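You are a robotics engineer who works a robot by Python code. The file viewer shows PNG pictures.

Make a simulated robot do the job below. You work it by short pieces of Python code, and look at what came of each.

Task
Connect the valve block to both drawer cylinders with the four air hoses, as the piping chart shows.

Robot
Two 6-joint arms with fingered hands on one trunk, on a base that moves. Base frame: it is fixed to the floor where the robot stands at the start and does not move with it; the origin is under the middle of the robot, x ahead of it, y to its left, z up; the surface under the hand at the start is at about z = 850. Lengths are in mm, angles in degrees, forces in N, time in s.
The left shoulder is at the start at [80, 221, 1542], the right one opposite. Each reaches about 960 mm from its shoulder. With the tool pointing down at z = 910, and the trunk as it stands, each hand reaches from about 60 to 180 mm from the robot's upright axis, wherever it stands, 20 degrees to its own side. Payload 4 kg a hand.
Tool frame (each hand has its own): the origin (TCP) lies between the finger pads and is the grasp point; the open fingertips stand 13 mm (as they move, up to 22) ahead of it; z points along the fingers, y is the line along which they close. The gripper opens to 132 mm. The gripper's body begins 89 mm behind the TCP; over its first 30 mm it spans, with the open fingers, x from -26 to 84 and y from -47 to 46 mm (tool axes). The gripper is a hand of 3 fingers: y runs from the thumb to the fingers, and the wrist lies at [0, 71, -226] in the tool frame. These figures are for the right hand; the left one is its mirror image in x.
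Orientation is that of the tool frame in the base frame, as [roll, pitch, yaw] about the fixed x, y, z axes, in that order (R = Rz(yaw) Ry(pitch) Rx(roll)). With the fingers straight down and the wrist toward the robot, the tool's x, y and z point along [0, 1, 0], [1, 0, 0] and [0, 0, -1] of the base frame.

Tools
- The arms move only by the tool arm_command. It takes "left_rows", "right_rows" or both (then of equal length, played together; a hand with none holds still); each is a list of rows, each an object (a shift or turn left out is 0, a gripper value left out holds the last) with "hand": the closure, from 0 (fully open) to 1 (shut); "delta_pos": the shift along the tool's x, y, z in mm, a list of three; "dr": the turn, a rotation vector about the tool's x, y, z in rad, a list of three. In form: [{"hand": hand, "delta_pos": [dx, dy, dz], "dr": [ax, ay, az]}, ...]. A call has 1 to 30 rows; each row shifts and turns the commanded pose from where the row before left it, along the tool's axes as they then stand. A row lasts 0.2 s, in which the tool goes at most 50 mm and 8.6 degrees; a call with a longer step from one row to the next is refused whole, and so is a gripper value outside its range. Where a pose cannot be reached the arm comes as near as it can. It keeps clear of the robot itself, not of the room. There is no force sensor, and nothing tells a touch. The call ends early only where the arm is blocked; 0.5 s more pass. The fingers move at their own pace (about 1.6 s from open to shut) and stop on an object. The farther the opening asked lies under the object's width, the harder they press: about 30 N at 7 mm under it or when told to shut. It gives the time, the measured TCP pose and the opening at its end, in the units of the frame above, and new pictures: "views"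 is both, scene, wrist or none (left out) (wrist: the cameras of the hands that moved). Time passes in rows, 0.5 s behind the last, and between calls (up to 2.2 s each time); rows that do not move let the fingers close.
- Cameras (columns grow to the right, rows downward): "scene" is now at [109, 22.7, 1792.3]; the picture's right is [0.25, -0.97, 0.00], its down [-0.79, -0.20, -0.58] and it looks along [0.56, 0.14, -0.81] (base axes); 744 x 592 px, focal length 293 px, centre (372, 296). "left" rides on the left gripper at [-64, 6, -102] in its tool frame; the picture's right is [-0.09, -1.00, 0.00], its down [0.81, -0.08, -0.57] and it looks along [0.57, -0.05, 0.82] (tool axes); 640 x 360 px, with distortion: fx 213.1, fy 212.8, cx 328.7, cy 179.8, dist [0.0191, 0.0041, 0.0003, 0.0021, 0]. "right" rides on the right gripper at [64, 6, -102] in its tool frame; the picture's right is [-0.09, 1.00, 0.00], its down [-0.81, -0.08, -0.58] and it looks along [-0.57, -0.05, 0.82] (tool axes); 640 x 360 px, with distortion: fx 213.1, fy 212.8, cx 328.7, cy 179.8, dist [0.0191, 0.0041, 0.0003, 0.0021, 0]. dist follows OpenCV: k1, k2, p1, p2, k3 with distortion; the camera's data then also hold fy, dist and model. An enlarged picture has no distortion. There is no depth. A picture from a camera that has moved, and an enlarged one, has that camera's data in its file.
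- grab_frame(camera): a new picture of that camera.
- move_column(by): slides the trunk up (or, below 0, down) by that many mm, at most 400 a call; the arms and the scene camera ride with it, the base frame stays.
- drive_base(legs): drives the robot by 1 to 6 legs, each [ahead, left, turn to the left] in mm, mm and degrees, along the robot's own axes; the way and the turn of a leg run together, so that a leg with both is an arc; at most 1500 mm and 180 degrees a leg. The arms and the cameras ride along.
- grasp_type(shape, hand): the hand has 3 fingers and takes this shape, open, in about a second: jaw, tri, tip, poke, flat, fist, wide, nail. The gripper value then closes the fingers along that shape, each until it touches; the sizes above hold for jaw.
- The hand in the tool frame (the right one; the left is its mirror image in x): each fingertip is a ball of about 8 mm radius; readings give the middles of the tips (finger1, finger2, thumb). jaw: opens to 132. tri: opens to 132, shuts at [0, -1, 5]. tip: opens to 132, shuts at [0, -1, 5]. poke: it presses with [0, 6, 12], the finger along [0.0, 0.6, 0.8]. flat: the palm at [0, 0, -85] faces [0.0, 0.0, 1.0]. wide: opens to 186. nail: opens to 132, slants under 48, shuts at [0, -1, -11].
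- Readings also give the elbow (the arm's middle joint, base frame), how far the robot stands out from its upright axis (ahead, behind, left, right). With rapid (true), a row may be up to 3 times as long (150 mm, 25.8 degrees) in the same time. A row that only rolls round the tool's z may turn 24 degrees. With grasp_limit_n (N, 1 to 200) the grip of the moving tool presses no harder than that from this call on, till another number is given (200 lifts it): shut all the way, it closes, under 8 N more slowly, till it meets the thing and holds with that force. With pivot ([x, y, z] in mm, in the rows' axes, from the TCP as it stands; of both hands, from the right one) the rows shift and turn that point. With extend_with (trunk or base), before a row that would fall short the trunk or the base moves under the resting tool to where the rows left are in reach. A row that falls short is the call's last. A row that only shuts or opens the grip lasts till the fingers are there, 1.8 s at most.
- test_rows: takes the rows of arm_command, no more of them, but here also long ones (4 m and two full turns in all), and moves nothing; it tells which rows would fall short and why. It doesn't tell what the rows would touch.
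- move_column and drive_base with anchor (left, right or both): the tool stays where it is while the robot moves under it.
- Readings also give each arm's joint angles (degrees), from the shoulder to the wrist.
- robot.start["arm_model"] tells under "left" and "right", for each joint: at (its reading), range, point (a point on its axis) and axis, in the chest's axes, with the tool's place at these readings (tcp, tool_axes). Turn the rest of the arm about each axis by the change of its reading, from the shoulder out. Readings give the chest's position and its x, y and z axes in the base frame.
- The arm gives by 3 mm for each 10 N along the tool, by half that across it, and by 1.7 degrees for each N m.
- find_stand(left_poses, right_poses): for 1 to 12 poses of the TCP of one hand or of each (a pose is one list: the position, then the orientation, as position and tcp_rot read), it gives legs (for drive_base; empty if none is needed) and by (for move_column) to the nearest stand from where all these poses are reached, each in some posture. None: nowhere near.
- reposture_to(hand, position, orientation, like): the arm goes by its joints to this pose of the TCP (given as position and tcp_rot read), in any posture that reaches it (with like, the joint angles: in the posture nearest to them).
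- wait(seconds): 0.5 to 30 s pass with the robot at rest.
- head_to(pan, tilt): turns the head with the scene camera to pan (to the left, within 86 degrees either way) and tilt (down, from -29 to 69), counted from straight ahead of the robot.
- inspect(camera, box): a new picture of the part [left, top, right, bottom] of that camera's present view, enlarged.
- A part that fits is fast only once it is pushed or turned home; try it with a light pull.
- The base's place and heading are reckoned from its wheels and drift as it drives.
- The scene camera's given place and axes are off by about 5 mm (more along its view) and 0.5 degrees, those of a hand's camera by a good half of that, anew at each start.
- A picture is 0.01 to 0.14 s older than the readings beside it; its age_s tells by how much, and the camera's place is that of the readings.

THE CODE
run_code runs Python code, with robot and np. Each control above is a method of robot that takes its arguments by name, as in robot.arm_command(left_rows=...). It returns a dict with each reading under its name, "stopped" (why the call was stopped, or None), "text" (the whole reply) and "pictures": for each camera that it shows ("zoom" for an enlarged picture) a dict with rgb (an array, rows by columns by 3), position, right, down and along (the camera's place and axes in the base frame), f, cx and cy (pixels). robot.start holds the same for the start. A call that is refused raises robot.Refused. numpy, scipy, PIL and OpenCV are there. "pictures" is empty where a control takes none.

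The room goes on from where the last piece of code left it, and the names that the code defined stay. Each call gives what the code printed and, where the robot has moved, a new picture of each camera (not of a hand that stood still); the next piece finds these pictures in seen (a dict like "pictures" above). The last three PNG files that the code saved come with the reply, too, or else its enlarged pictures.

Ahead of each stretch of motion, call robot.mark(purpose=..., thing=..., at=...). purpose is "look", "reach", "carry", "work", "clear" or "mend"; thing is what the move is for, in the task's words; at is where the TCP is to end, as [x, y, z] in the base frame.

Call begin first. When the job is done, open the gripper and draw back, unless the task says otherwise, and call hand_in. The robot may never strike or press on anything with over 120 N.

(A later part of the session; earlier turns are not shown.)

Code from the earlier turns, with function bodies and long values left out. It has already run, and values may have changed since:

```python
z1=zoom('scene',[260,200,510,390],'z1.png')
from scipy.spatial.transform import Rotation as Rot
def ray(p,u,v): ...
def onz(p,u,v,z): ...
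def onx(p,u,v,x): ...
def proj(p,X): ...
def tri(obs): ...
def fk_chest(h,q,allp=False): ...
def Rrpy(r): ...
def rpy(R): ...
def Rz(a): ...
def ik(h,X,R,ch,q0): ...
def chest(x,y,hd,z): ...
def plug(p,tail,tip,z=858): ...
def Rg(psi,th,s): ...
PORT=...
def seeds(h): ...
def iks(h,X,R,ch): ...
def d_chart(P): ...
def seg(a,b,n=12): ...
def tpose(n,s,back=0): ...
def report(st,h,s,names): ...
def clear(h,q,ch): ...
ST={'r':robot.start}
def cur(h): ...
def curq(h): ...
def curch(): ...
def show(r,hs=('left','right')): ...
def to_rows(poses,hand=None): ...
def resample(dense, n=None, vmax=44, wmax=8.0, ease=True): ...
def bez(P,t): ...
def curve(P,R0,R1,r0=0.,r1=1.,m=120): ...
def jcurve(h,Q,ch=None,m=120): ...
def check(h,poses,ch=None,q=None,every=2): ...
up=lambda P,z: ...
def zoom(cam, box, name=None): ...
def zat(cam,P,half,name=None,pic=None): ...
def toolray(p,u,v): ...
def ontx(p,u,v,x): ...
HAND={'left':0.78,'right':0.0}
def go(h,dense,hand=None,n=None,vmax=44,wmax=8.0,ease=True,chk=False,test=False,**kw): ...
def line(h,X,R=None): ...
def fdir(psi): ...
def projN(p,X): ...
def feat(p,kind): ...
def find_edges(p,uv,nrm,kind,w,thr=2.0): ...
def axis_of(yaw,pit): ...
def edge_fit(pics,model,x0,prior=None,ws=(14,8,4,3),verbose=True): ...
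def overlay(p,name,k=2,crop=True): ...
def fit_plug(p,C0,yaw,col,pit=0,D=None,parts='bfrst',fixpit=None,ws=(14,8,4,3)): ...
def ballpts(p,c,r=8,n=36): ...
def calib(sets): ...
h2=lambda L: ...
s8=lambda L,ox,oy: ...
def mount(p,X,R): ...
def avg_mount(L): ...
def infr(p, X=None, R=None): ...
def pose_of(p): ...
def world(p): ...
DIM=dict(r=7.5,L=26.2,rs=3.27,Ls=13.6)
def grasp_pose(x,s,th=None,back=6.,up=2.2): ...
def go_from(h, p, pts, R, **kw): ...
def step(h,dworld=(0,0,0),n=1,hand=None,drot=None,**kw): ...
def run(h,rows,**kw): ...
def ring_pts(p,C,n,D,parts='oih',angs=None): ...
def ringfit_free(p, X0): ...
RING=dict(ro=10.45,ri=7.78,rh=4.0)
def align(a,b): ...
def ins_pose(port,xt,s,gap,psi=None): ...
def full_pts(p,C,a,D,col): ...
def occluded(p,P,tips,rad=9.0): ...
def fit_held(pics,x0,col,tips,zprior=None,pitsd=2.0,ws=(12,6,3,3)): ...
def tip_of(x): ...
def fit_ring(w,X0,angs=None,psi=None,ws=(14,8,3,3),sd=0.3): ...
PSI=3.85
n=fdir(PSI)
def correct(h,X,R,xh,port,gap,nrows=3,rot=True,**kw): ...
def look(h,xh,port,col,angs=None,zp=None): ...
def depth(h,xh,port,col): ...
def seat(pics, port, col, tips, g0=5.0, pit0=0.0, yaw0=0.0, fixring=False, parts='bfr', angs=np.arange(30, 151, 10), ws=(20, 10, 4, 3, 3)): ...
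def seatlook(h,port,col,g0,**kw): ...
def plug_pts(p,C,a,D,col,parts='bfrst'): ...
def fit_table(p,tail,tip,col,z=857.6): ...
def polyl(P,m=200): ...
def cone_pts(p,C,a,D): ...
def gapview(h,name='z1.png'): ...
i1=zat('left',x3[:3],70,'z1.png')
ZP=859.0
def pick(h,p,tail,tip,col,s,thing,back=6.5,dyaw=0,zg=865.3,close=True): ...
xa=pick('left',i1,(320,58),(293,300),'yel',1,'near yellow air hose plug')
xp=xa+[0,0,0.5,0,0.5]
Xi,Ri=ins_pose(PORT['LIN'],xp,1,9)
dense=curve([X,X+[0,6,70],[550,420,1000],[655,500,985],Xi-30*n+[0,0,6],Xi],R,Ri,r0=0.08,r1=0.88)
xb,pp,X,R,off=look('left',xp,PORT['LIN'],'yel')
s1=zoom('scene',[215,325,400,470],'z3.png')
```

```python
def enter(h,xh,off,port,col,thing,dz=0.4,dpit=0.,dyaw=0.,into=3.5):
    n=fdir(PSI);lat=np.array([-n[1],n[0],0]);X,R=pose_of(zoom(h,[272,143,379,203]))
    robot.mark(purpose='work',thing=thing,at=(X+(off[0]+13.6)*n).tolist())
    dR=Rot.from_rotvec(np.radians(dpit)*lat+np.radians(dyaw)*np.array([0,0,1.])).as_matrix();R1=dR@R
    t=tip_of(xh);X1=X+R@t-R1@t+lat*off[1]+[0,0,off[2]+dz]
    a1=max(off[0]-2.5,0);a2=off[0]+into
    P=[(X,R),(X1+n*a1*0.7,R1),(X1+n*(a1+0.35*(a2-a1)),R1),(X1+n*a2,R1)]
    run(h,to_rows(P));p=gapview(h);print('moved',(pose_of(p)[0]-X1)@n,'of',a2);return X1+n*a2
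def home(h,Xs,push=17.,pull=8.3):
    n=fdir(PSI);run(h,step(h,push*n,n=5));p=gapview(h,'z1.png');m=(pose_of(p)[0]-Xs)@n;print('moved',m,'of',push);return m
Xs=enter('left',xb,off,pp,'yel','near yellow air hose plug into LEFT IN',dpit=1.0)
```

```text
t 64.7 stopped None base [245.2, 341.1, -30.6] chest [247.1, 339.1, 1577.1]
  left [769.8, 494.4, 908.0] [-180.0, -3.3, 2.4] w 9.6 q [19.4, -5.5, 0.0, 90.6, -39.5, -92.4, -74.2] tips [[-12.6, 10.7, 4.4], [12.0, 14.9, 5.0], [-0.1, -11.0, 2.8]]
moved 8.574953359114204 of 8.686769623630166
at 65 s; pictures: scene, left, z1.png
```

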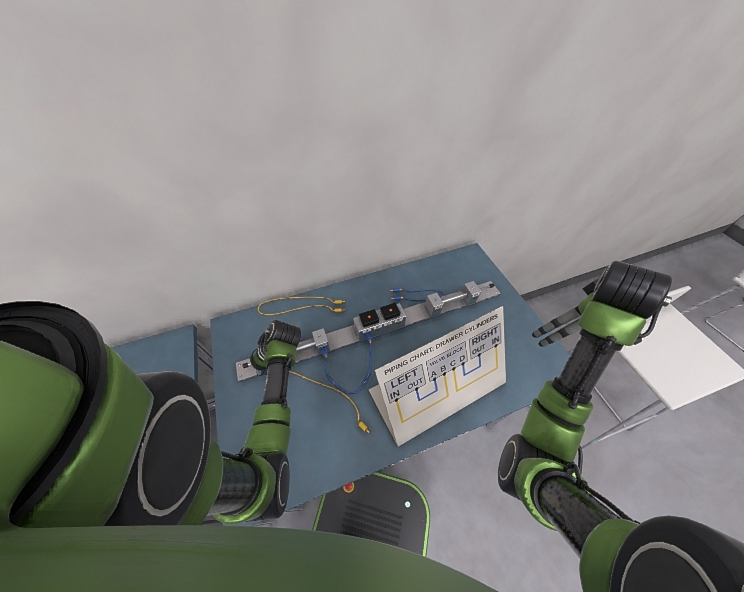

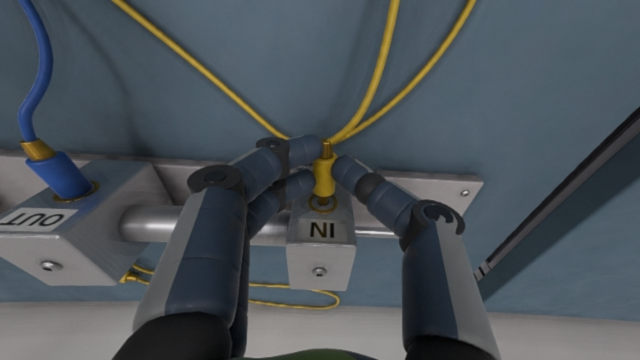

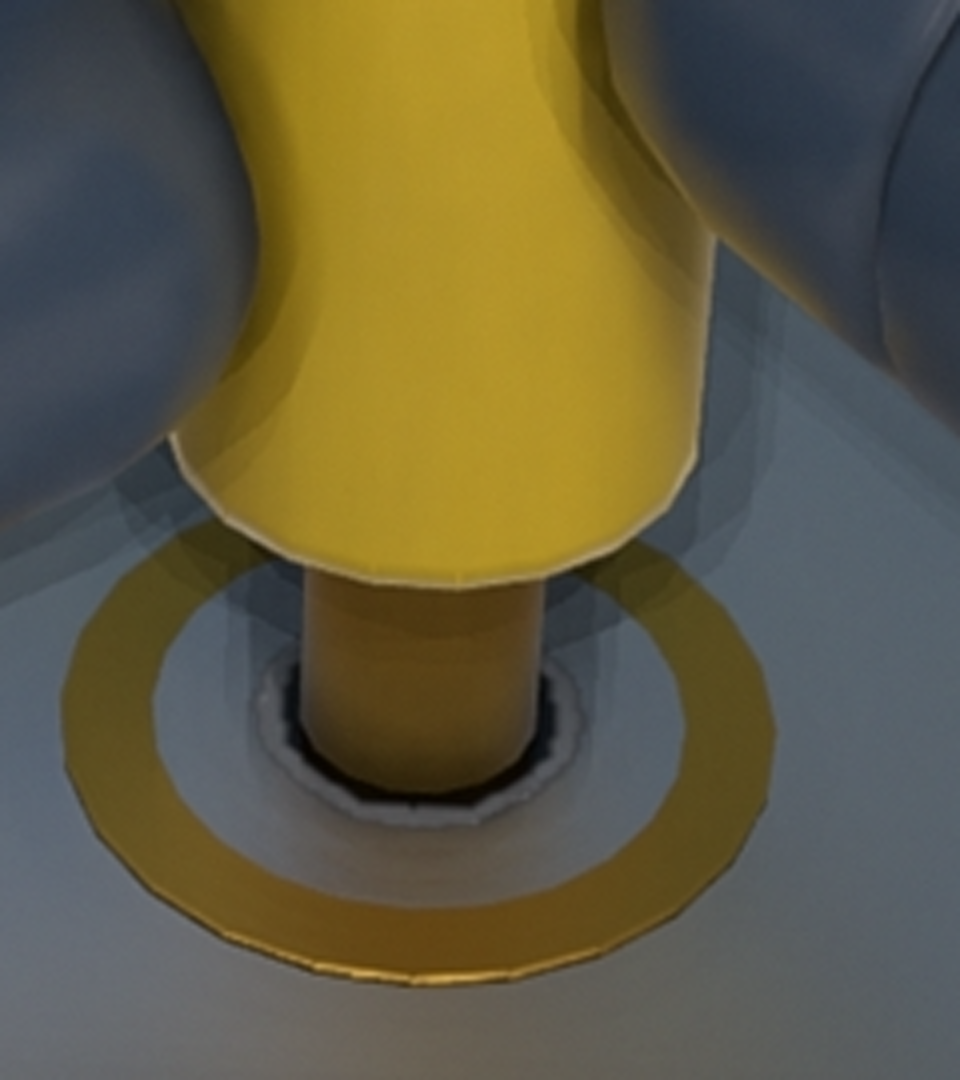

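```python
m=home('left',Xs,17.5)
```

```text
t 66.2 stopped None base [245.0, 341.1, -30.6] chest [244.1, 339.3, 1577.9]
  left [781.7, 495.8, 908.0] [-179.8, -2.8, 2.5] w 10.2 q [20.1, -3.2, 0.0, 88.3, -39.5, -92.4, -75.0] tips [[-12.6, 10.7, 4.4], [12.0, 14.9, 5.0], [-0.3, -10.4, 1.7]]
moved 12.068186258196233 of 17.5
at 66 s; pictures: scene, left, z1.png
```

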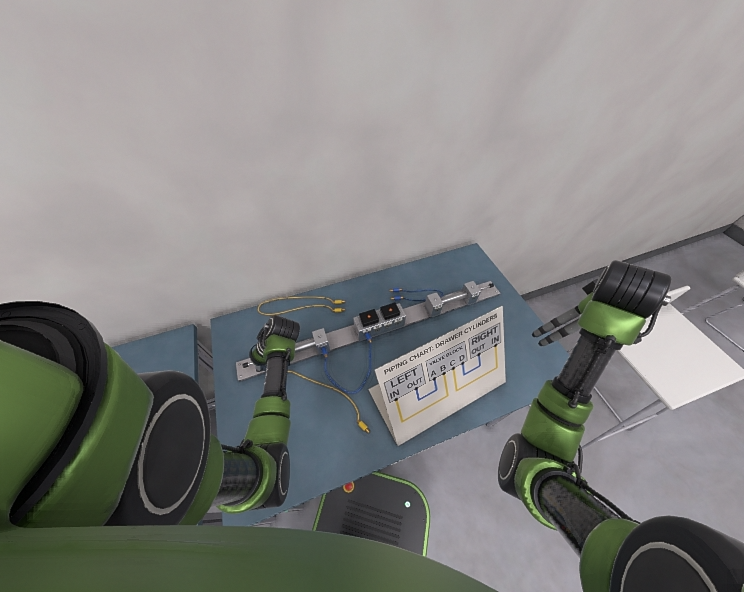

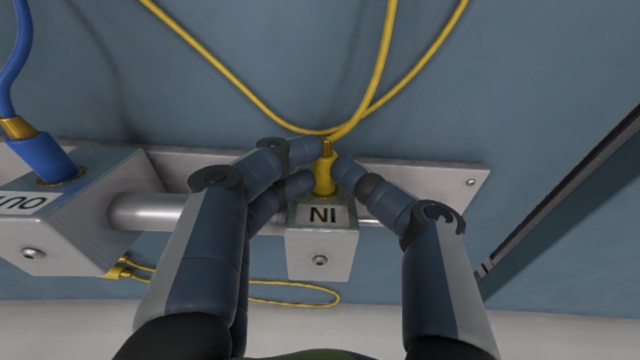

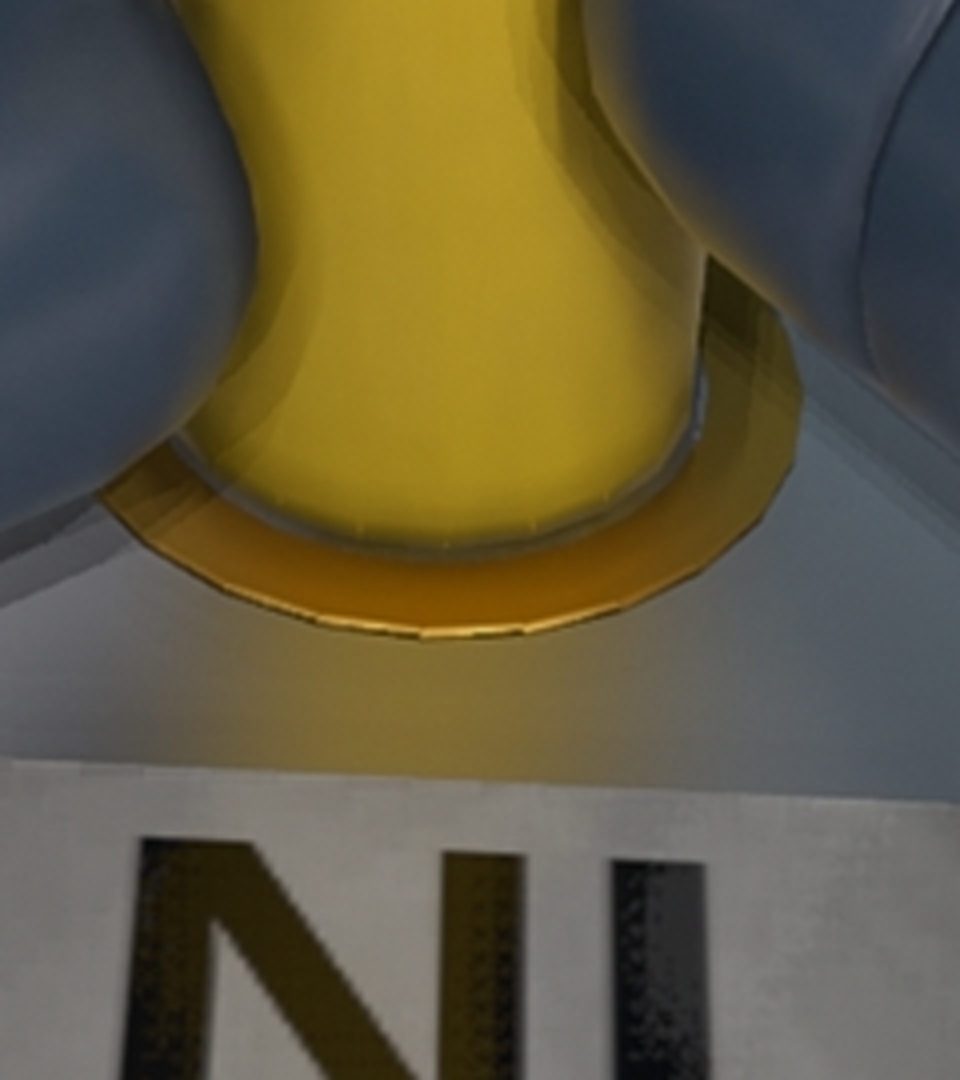

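```python
def pull(h,Xs,push,m):
    n=fdir(PSI);d=(push-m)+2.0;run(h,step(h,-d*n,n=3));p=gapview(h,'z1.png');print('now at',(pose_of(p)[0]-Xs)@n,'commanded',push-d)
pull('left',Xs,17.5,m)
s2=zoom('scene',[335,405,385,445],'z2.png')
```

```text
t 67.1 stopped None base [245.4, 341.1, -30.6] chest [247.0, 338.8, 1577.1]
  left [781.9, 496.2, 909.5] [-179.9, -3.4, 2.5] w 10.3 q [20.0, -4.0, 0.0, 89.3, -39.6, -92.2, -74.7] tips [[-12.6, 10.7, 4.4], [12.0, 14.9, 5.0], [-0.3, -10.4, 1.7]]
now at 12.228247002272845 commanded 10.068186258196233
at 67 s; pictures: scene, z1.png, z2.png
```

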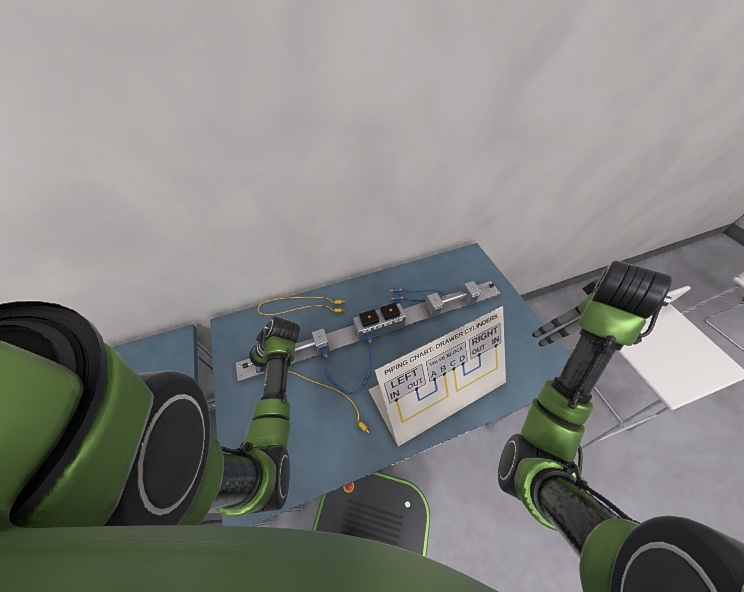

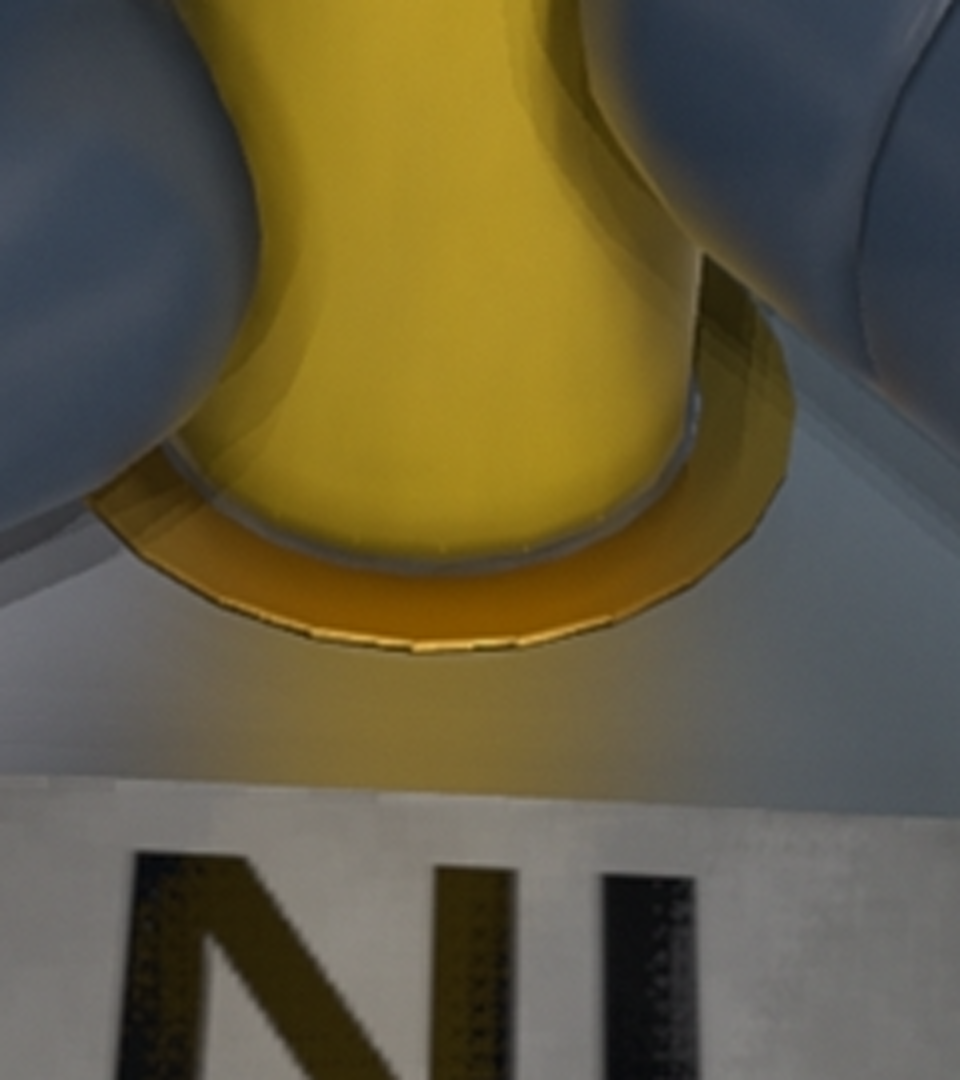

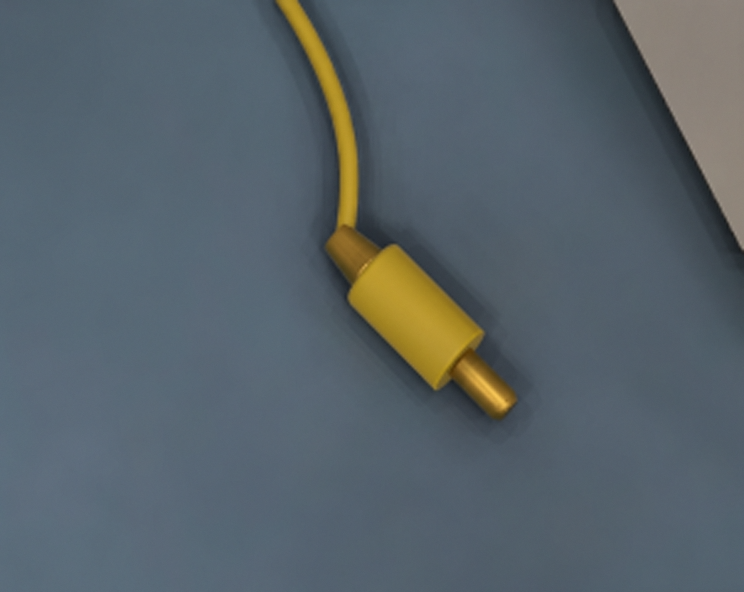

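```python
H=np.array([onz(z1,u,v,852) for u,v in polyl([(184,425),(186,400),(160,360),(115,318),(95,285),(95,258),(115,247),(145,265),(180,310),(210,355),(217,385),(212,407)])]);print('yellow length',np.linalg.norm(np.diff(H,axis=0),axis=1).sum())
x4=fit_table(i1,(576,106),(453,322),'yel',z=ZP);print(x4)
def rolled(R,psi,a): return Rot.from_rotvec(fdir(psi)*np.radians(a)).as_matrix()@R
for th in (1.5,3,4.5):
  for dy in (0,5,9):
    for ro in (0,-4,4):
        xx=x4.copy();xx[3]+=dy;Xg,Rgr=grasp_pose(xx,1,th=th,back=7);Rgr=rolled(Rgr,xx[3],ro);Xg[2]=865.3
        q,e=ik('left',Xg,Rgr,curch(),[-30,-28,0,100,-8,-31,-160]);q2,e2=ik('left',Xg+[0,0,55],Rgr,curch(),q)
        print(th,dy,ro,q[6].round(),round(e,1),q2[6].round(),round(e2,1),clear('left',q2,curch())[:2])
```

```text
yellow length 651.8439136995765
edges [78] of [79] med res 0.25
[ 544.07  271.22  859.   -149.36    0.  ]
1.5 0 0 -172.0 10.3 -172.0 11.7 ('fing', 2)
1.5 0 -4 -172.0 11.7 -172.0 13.1 ('fing', 0)
1.5 0 4 -172.0 9.0 -172.0 10.3 ('fing', 5)
1.5 5 0 -172.0 0.1 -172.0 1.0 ('fing', 10)
1.5 5 -4 -172.0 1.5 -172.0 2.4 ('fing', 8)
1.5 5 4 -170.0 0.0 -172.0 0.0 ('fing', 13)
1.5 9 0 -162.0 0.0 -165.0 0.0 ('fing', 13)
1.5 9 -4 -166.0 0.0 -167.0 0.0 ('fing', 13)
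1.5 9 4 -158.0 0.0 -161.0 0.0 ('fing', 15)
3 0 0 -172.0 13.8 -172.0 15.0 ('fing', 2)
3 0 -4 -172.0 15.0 -172.0 16.1 ('fing', 0)
3 0 4 -172.0 12.7 -172.0 13.8 ('fing', 6)
3 5 0 -172.0 3.6 -172.0 4.3 ('fing', 10)
3 5 -4 -172.0 4.8 -172.0 5.5 ('fing', 9)
3 5 4 -172.0 2.4 -172.0 3.1 ('fing', 13)
3 9 0 -166.0 0.0 -168.0 0.0 ('fing', 16)
3 9 -4 -169.0 0.0 -169.0 0.0 ('fing', 15)
3 9 4 -163.0 0.0 -165.0 0.0 ('fing', 17)
4.5 0 0 -172.0 17.3 -172.0 18.2 ('fing', 2)
4.5 0 -4 -172.0 18.3 -172.0 19.2 ('fing', 0)
4.5 0 4 -172.0 16.4 -172.0 17.3 ('fing', 6)
4.5 5 0 -172.0 7.1 -172.0 7.6 ('fing', 11)
4.5 5 -4 -172.0 8.1 -172.0 8.6 ('fing', 10)
4.5 5 4 -172.0 6.1 -172.0 6.6 ('fing', 14)
4.5 9 0 -171.0 0.0 -171.0 0.0 ('fing', 18)
4.5 9 -4 -172.0 0.0 -172.0 0.0 ('hand', 17)
4.5 9 4 -169.0 0.0 -169.0 0.0 ('fing', 19)
at 67 s; pictures: none, as the robot has not moved
```

```python
def release(h,thing,op=0.825,fw=2.0):
    n=fdir(PSI);X,R=cur(h);robot.mark(purpose='clear',thing=thing,at=(X+[-5,0,25]).tolist())
    run(h,step(h,fw*n)+step(h,hand=op))
print(onz(s1,645,186,1118),onz(s1,737,491,852))
TH=3.0
xx=x4.copy();xx[3]+=10;Xg,Rgr=grasp_pose(xx,1,back=7);Xh=Xg+[0,14,58]
X,R=cur('left');mk=lambda X,R:curve([X,X-4*n+[0,0,14],X-12*n+[0,0,55],[630,430,975],Xh+[5,40,18],Xh],R,Rgr,r0=0.15,r1=0.95)
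rows=go('left',mk(X,R),chk=True,test=True)
```

```text
[ 613.13  217.22 1118.  ] [466.97 186.54 852.  ]
0 [782. 496. 910.] [20, -3, 0, 88, -40, -92, -75] e 0.0 ('fore', 190)
2 [776. 496. 933.] [20, -6, 0, 95, -40, -92, -81] e 0.0 ('fore', 192)
4 [773. 495. 947.] [20, -9, 0, 100, -39, -83, -95] e 0.0 ('wr', 192)
6 [759. 490. 958.] [21, -14, 0, 106, -36, -75, -108] e 0.0 ('wr', 186)
8 [729. 476. 966.] [19, -20, 0, 113, -32, -67, -121] e 0.0 ('wr', 176)
10 [685. 455. 971.] [15, -28, 0, 119, -27, -60, -131] e 0.0 ('wr', 168)
12 [642. 429. 970.] [8, -35, 0, 122, -23, -53, -139] e 0.0 ('wr', 165)
14 [608. 399. 964.] [-1, -38, 0, 123, -19, -48, -144] e 0.0 ('hand', 140)
16 [581. 365. 953.] [-12, -39, 0, 121, -16, -45, -150] e 0.0 ('hand', 108)
18 [562. 332. 941.] [-19, -37, 0, 118, -9, -42, -161] e 0.0 ('fing', 75)
20 [552. 304. 929.] [-24, -34, 0, 115, -2, -41, -172] e 2.5 ('fing', 38)
21 [549. 290. 924.] [-26, -32, 0, 113, -4, -41, -169] e 0.0 ('fing', 27)
21 every row is in reach
left fingertips at the last pose, as now bent (base frame): [[550.0, 306.0, 916.0], [530.0, 292.0, 917.0], [555.0, 282.0, 919.0]]
at 67 s; pictures: scene
```

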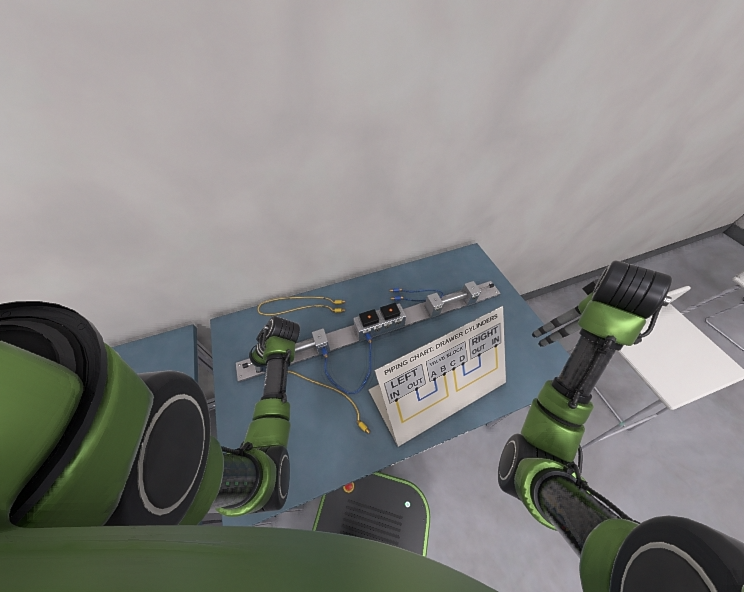

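```python
release('left','near yellow air hose plug in LEFT IN')
X,R=cur('left');Rh=Rz(4)@Rgr
robot.mark(purpose='reach',thing='near yellow air hose, second plug',at=Xh.tolist())
go('left',curve([X,X-4*n+[0,0,14],X-12*n+[0,0,55],[630,430,975],Xh+[5,40,18],Xh],R,Rh,r0=0.15,r1=1.0))
i1=zat('left',x4[:3],70,'z1.png');s1=zoom('scene',[215,325,400,470],'z2.png')
```

```text
t 68.8 stopped None base [245.2, 341.1, -30.6] chest [247.1, 338.9, 1577.1]
  left [782.6, 495.2, 907.6] [-179.9, -3.4, 2.5] w 23.0 q [20.0, -3.7, 0.0, 88.8, -39.6, -92.0, -74.6] tips [[-12.3, 20.0, 4.5], [11.7, 19.3, 5.3], [-0.9, -20.0, 4.5]]
t 73.3 stopped None base [245.2, 341.1, -30.6] chest [245.6, 341.8, 1577.4]
  left [548.3, 289.8, 925.4] [-179.9, -2.9, -135.2] w 22.6 q [-29.3, -32.5, 0.0, 113.7, -10.7, -41.9, -158.7] tips [[-12.3, 20.0, 4.5], [11.7, 19.3, 5.3], [-0.2, -20.8, 5.1]]
at 73 s; pictures: scene, left, z1.png, z2.png
```

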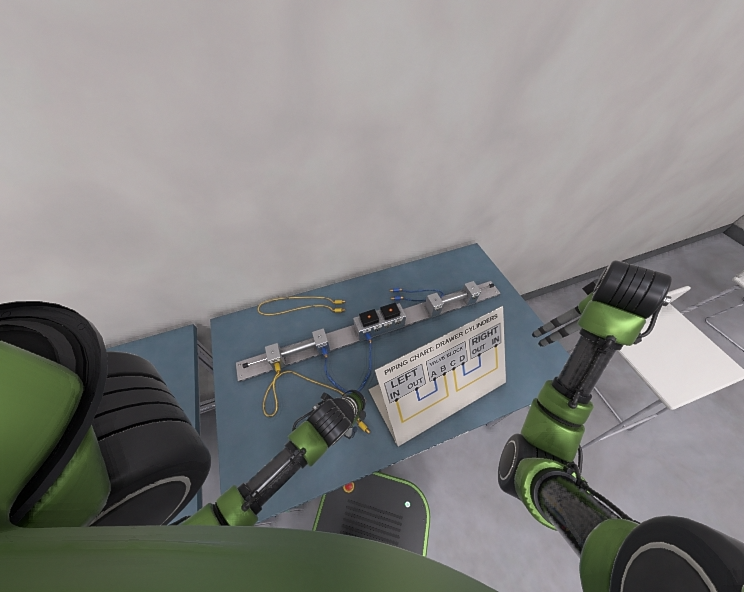

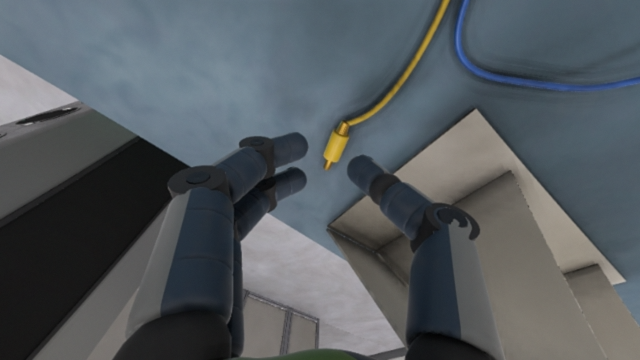

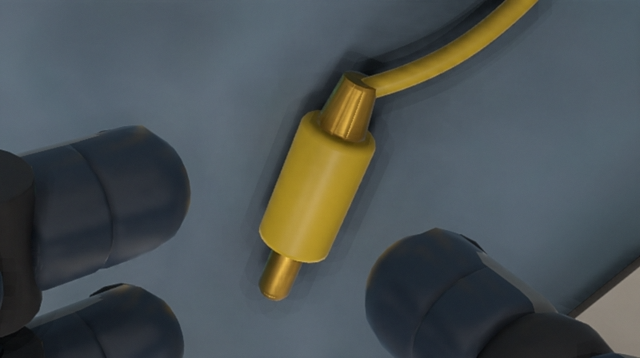

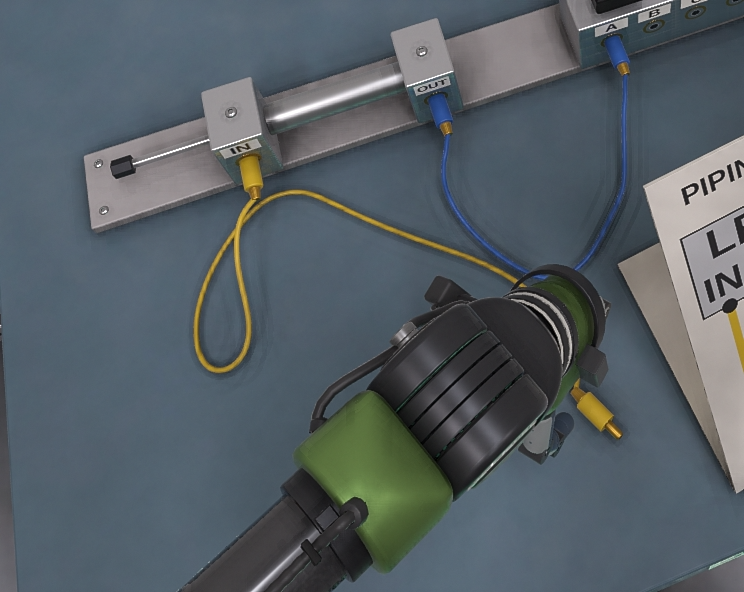

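```python
xa=pick('left',i1,(357,81),(271,296),'yel',1,'near yellow air hose, second plug',back=7.0,dyaw=9.5)
```

```text
edges [79] of [79] med res 0.24
plug [ 542.68  270.03  859.   -149.44    0.  ]
t 75.5 stopped None base [245.2, 341.1, -30.6] chest [245.6, 341.7, 1577.4]
  left [548.3, 272.7, 866.4] [179.9, -3.2, -139.9] w 5.5 q [-30.5, -27.6, 0.0, 100.7, -8.7, -33.4, -162.3] tips [[-12.0, 12.0, 6.4], [12.5, 14.5, 6.4], [0.3, -12.6, 4.4]]
expected [5.93 0.67 8.04]
edges [51] of [53] med res 0.21
[ 4.56  0.74  6.74 -0.17  3.75] [31.01  0.66  8.48]
at 76 s; pictures: scene, left, z1.png
```

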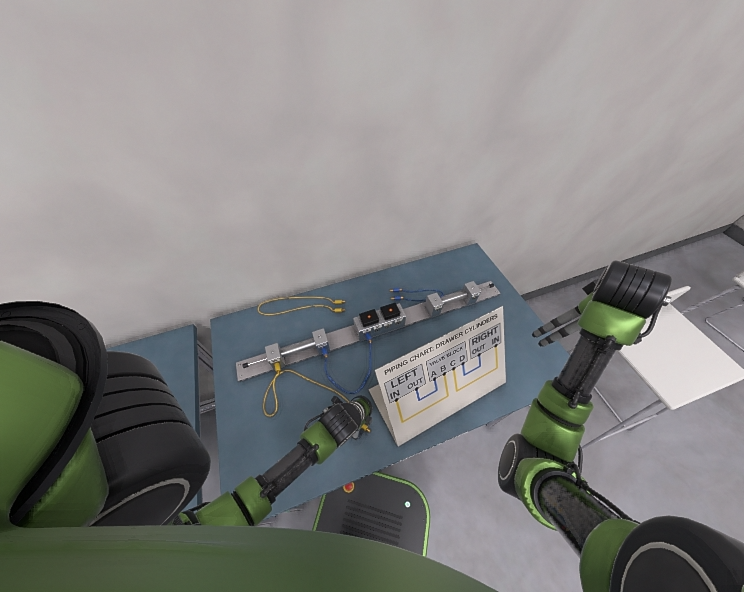

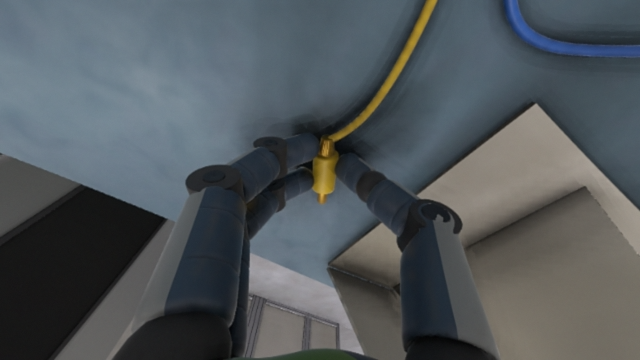

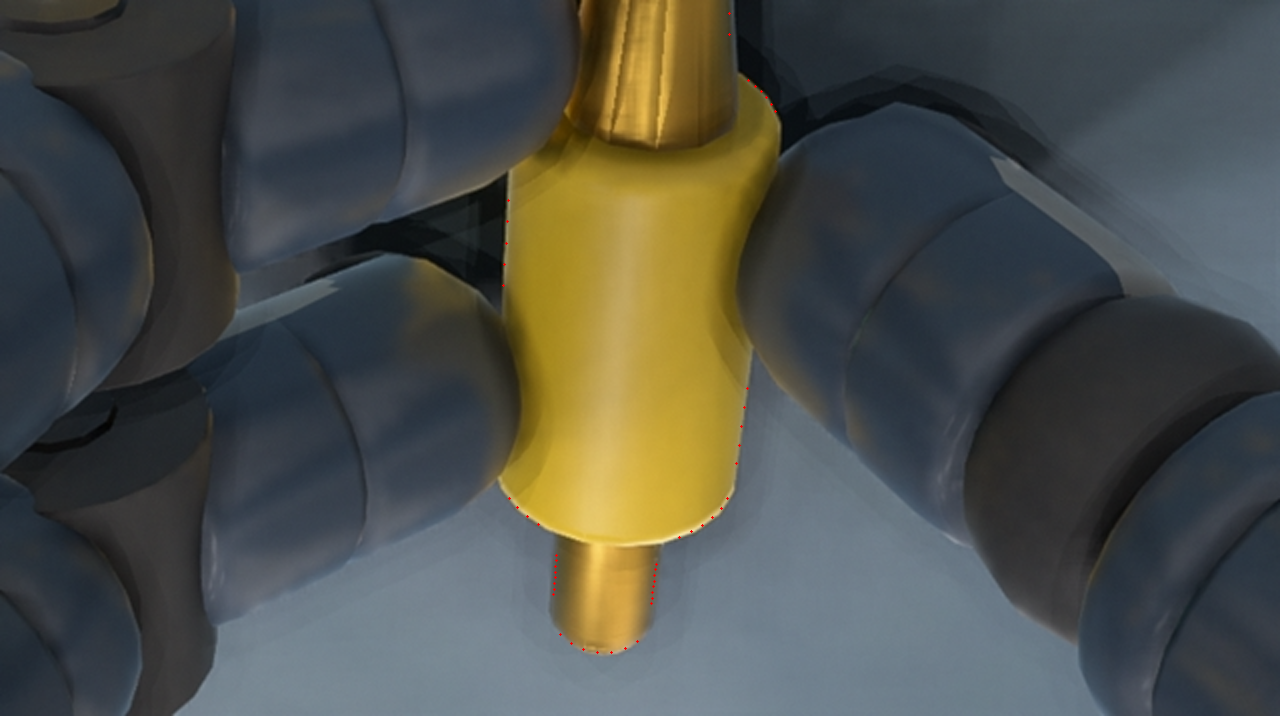

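```python
PORT['B']=np.array([827.5,137.7,901.7])
xp=xa+[0.3,0,1.0,0,-0.5]
Xi,Ri=ins_pose(PORT['B'],xp,1,9);X,R=cur('left');print(Xi,rpy(Ri))
dense=curve([X,X+[0,22,55],[620,385,965],[745,345,970],Xi-16*n+[0,10,55],Xi-14*n+[0,0,6],Xi],R,Ri,r0=0.03,r1=0.68)
rows=go('left',dense,chk=True,test=True)
```

```text
[786.74 135.71 909.16] [-180.     -3.25    3.68]
0 [548. 273. 866.] [-29, -27, 0, 100, -7, -34, -164] e 0.0 ('hand', 23)
2 [551. 287. 895.] [-29, -30, 0, 107, -12, -38, -157] e 0.0 ('hand', 35)
4 [563. 311. 924.] [-27, -33, 0, 113, -23, -46, -138] e 0.0 ('hand', 57)
6 [585. 341. 944.] [-21, -34, 0, 117, -28, -53, -128] e 0.0 ('hand', 85)
8 [615. 364. 957.] [-14, -32, 0, 119, -31, -60, -121] e 0.0 ('hand', 105)
10 [651. 371. 965.] [-9, -27, 0, 117, -35, -69, -112] e 0.0 ('wr', 98)
12 [694. 360. 968.] [-7, -18, 0, 111, -38, -80, -103] e 0.0 ('wr', 72)
14 [729. 330. 969.] [-9, -8, 0, 103, -40, -92, -90] e 0.0 ('wr', 56)
16 [752. 278. 968.] [-13, 3, 0, 91, -39, -105, -74] e 0.0 ('fore', 56)
18 [762. 211. 965.] [-17, 15, 0, 76, -34, -114, -55] e 0.0 ('fore', 42)
19 [766. 184. 962.] [-18, 20, 0, 67, -29, -115, -45] e 3.9 ('fore', 42)
20 [771. 146. 949.] [-20, 27, 0, 54, -26, -112, -38] e 0.0 ('fore', 48)
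22 [787. 136. 909.] [-20, 37, 0, 30, -25, -99, -32] e 0.0 ('fore', 58)
22 left hand would fall short: row 19 (row 19: joint 5 at its end (1 is at the shoulder); short by 15.0 mm and 4.0 degrees; another posture of the arm reaches the last pose; with extend_with the robot looks for a place from which the rows are in reach)
left fingertips at the last pose, as now bent (base frame): [[775.0, 126.0, 901.0], [800.0, 124.0, 902.0], [786.0, 152.0, 903.0]]
at 76 s; pictures: scene
```

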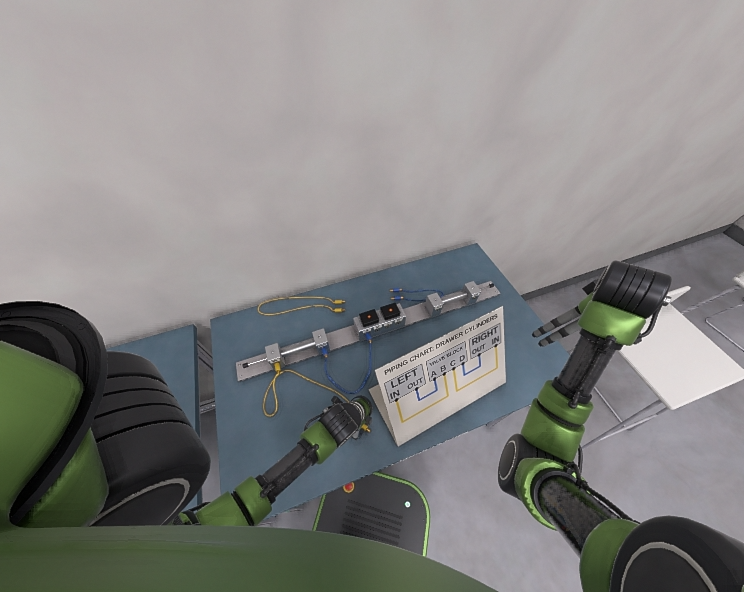

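```python
def ins_pose(port,xt,s,gap,roll=0.):
    n=fdir(PSI);at=axis_of(xt[3],xt[4]);R=Rg(PSI,TH,s);R=rolled(align(R@at,n)@R,PSI,roll)
    return np.array(port)-n*(gap+DIM['Ls']+DIM['L']/2)-R@xt[:3],R
Xi,Ri=ins_pose(PORT['B'],xp,1,9,roll=-6);print(Xi,Ri[:,2])
dense=curve([X,X+[0,22,55],[620,385,962],[742,345,958],Xi-18*n+[0,10,42],Xi-14*n+[0,0,5],Xi],R,Ri,r0=0.03,r1=0.75)
P=resample(dense);P2=P+[(Xi+15*n,Ri),(Xi+30*n,Ri)];check('left',P2[13:],q=[-7,-18,0,111,-38,-80,-103],every=1)
print(robot.test_rows(left_rows=to_rows(P2))['text'])
```

```text
[786.69 136.49 909.04] [ 0.06 -0.1  -0.99]
0 [721. 337. 958.] [-5, -13, 0, 106, -34, -80, -101] e 0.0 ('wr', 71)
1 [736. 315. 957.] [-7, -8, 0, 101, -35, -86, -93] e 0.0 ('wr', 61)
2 [747. 286. 956.] [-10, -2, 0, 96, -35, -92, -85] e 0.0 ('wr', 56)
3 [754. 252. 955.] [-13, 3, 0, 90, -35, -98, -76] e 0.0 ('fore', 51)
4 [759. 217. 953.] [-15, 9, 0, 82, -33, -102, -66] e 0.0 ('fore', 40)
5 [763. 188. 950.] [-17, 14, 0, 75, -31, -106, -57] e 0.0 ('fore', 36)
6 [766. 165. 946.] [-18, 19, 0, 68, -27, -108, -48] e 0.0 ('fore', 36)
7 [769. 150. 941.] [-19, 22, 0, 62, -24, -109, -40] e 0.0 ('fore', 39)
8 [775. 137. 918.] [-19, 27, 0, 50, -22, -103, -36] e 0.0 ('fore', 39)
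9 [787. 136. 909.] [-18, 30, 0, 44, -22, -100, -35] e 0.0 ('fore', 45)
10 [802. 137. 909.] [-17, 32, 0, 40, -23, -98, -36] e 0.0 ('fore', 57)
11 [817. 139. 909.] [-16, 35, 0, 34, -23, -95, -36] e 0.0 ('fore', 71)
every row is in reach
left fingertips at the last pose, as now bent (base frame): [[805.0, 127.0, 902.0], [829.0, 126.0, 904.0], [816.0, 154.0, 901.0]]
at 76 s; pictures: scene
```

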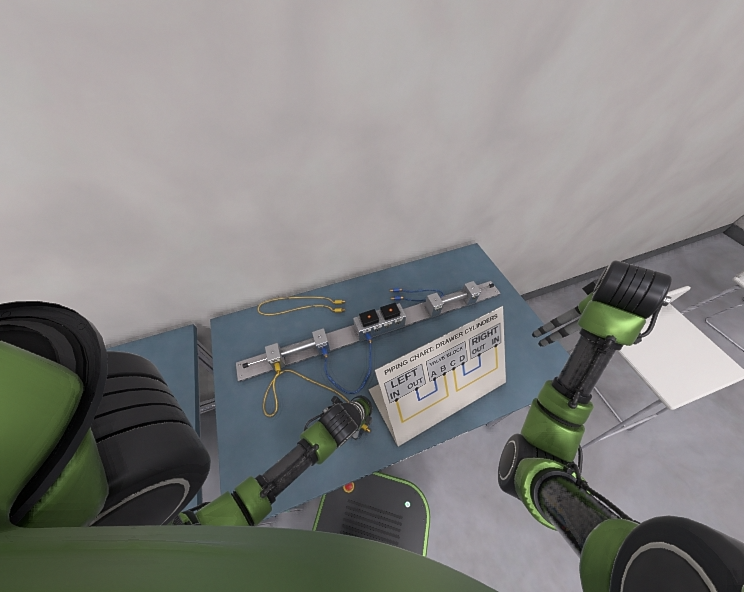

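```python
robot.mark(purpose='carry',thing='near yellow air hose plug to valve port B',at=Xi.tolist())
go('left',dense)
xb,pp,X,R,off=look('left',xp,PORT['B'],'yel')
s1=zoom('scene',[235,300,420,450],'z3.png')
```

```text
t 80.6 stopped None base [245.2, 341.1, -30.6] chest [247.9, 339.0, 1577.0]
  left [786.4, 137.2, 906.5] [173.8, -3.4, 3.9] w 9.5 q [-18.3, 27.4, 0.0, 48.0, -22.6, -101.0, -35.2] tips [[-10.8, 13.2, 5.4], [11.4, 14.2, 5.1], [0.1, -9.0, 3.1]]
edges [27, 32] of [47, 47] med res 0.22
edges [64] of [64] med res 0.25
held [-0.95  1.75 -0.29 -2.72  6.36] tip [25.36  0.5   2.64]
ring [828.36 137.57 902.14   3.83  -0.06] 32
port - tip (ahead,left,up) [15.84 -2.19 -3.36] axis yaw,pitch 2.107516583216015 -3.1028203482262784
at 81 s; pictures: scene, left, z2.png, z1.png, z3.png
```

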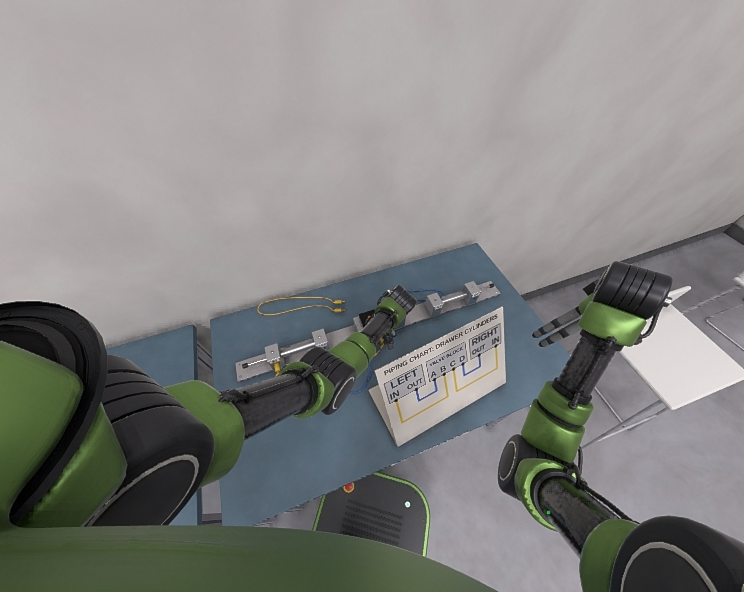

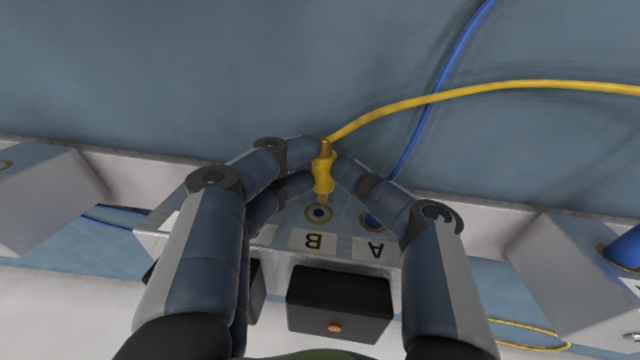

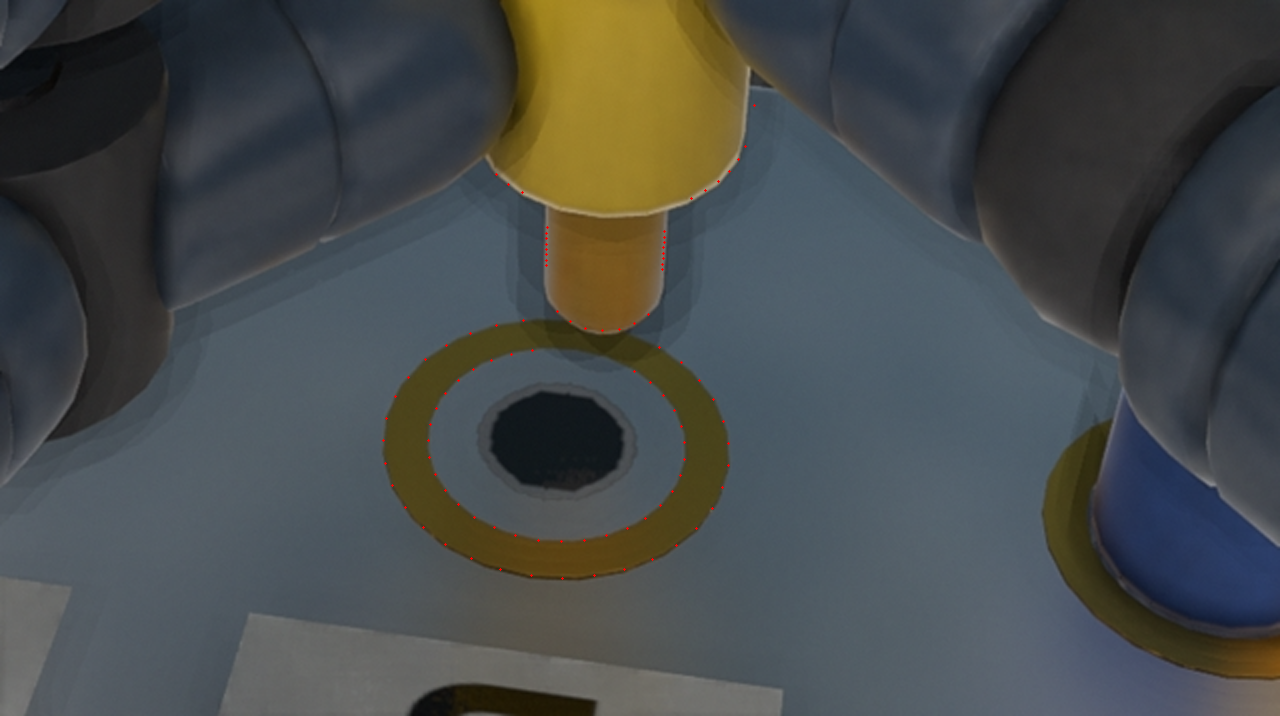

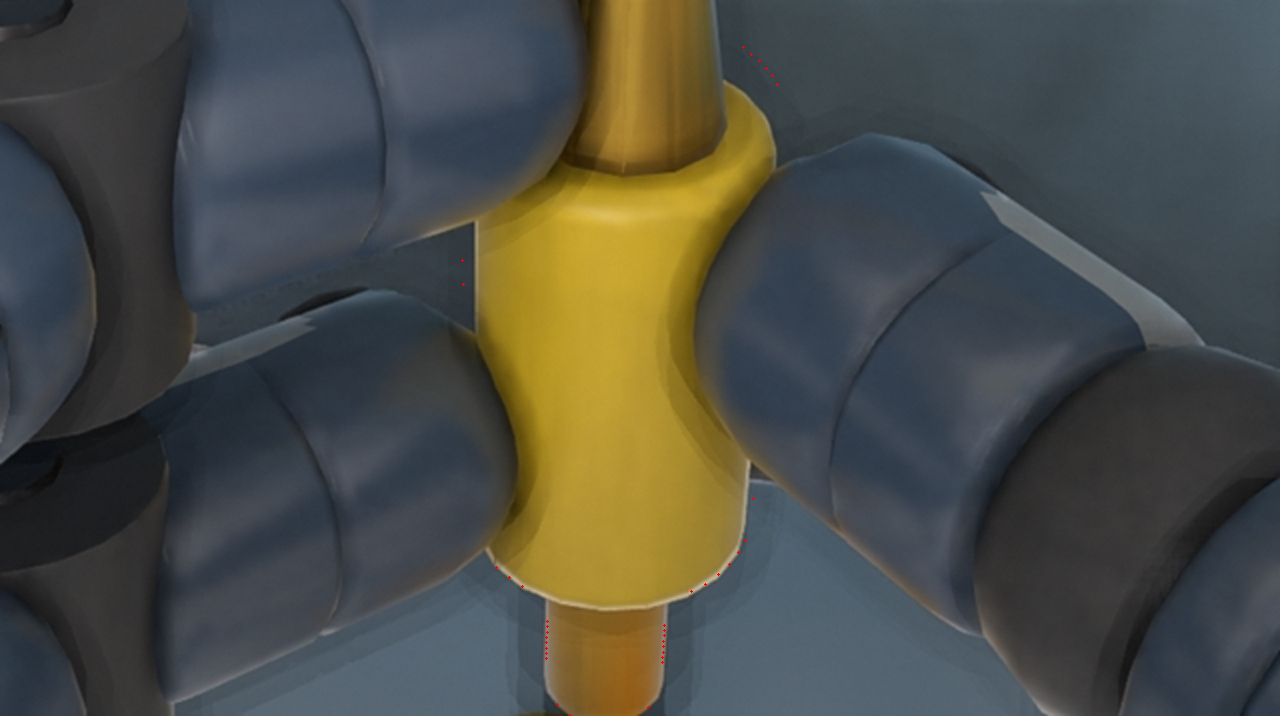

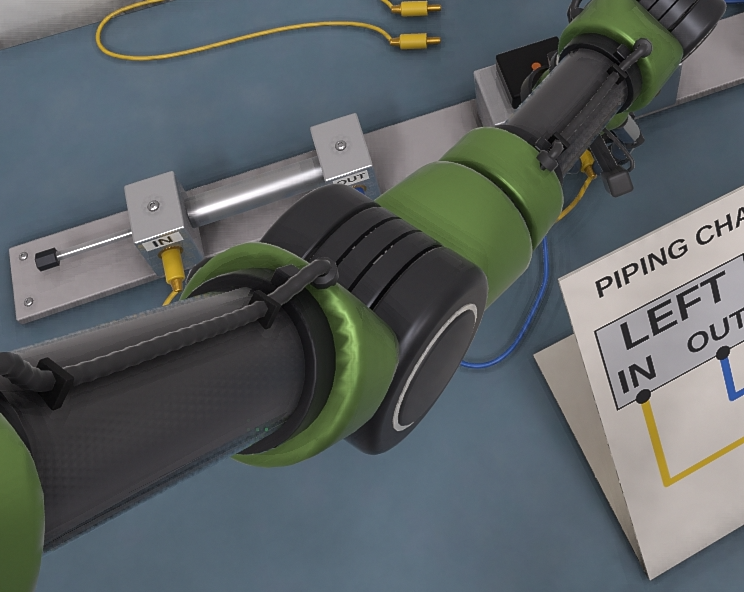

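```python
def look(h,xh,port,col,zsd=2.0):
    dx=0 if h=='left' else 6
    p1=zoom(h,[272+dx,143,379+dx,203]);p2=zoom(h,[272+dx,176,379+dx,236]);tips=ST['r'][h+'_fingertips']
    x,ts=fit_held([p1,p2],xh,col,tips,zprior=(xh[2],0.1),pitsd=0.3,ws=(22,14,8,6))
    x,ts=fit_held([p1,p2],np.r_[x[:4],xh[4]],col,tips,zprior=(xh[2],zsd*3),pitsd=1.0,ws=(6,4,3,3))
    w=world(p2);X,R=pose_of(p2)
    an=np.arange(0,360,10);c=X+R@x[:3];a=R@axis_of(x[3],x[4]);keep=[]
    for t in an:
        P=ring_pts(w,np.array(port),fdir(PSI),RING,'oi',[t])[0];D=P-w['position'];D/=np.linalg.norm(D,axis=1)[:,None];ok=True
        for s in np.arange(-13,27,2.):
            v=c+a*s-w['position'];ok&=(np.linalg.norm(v-D*(D@v)[:,None],axis=1)>(8.8 if s<10 else 7.5 if s<13 else 4.3)).all()
        ok&=not occluded(infr(p2),(P-X)@R,tips).any()
        if ok: keep.append(t)
    xr=fit_ring(w,port,angs=keep,ws=(12,6,3,3));n=fdir(PSI);lat=np.array([-n[1],n[0],0])
    tw=X+R@tip_of(x);off=np.array([n,lat,[0,0,1]])@(xr[:3]-tw)
    print('held',x,'tip',tip_of(x));print('ring',xr,len(keep));print('port - tip (ahead,left,up)',off,'axis yaw,pitch',np.degrees(np.arctan2(a[1],a[0]))-PSI,np.degrees(np.arcsin(a[2])))
    w['ov']+=ts[1]['ov'];overlay(w,'z2.png');overlay(ts[0],'z1.png')
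    return x,xr[:3],X,R,off
xb,pp,X,R,off=look('left',np.array([5.3,1.3,7.2,-2.5,3.0]),pp,'yel')
```

```text
edges [40, 35] of [49, 49] med res 0.49
edges [33, 27] of [49, 49] med res 0.25
edges [64] of [64] med res 0.25
held [ 5.04  1.33  7.2  -2.91  4.73] tip [31.42 -0.01  9.38]
ring [828.33 137.56 902.17   3.83  -0.03] 32
port - tip (ahead,left,up) [ 9.34 -1.99  3.04] axis yaw,pitch 2.4810255955967286 -1.5041851795685934
at 81 s; pictures: z2.png, z1.png
```

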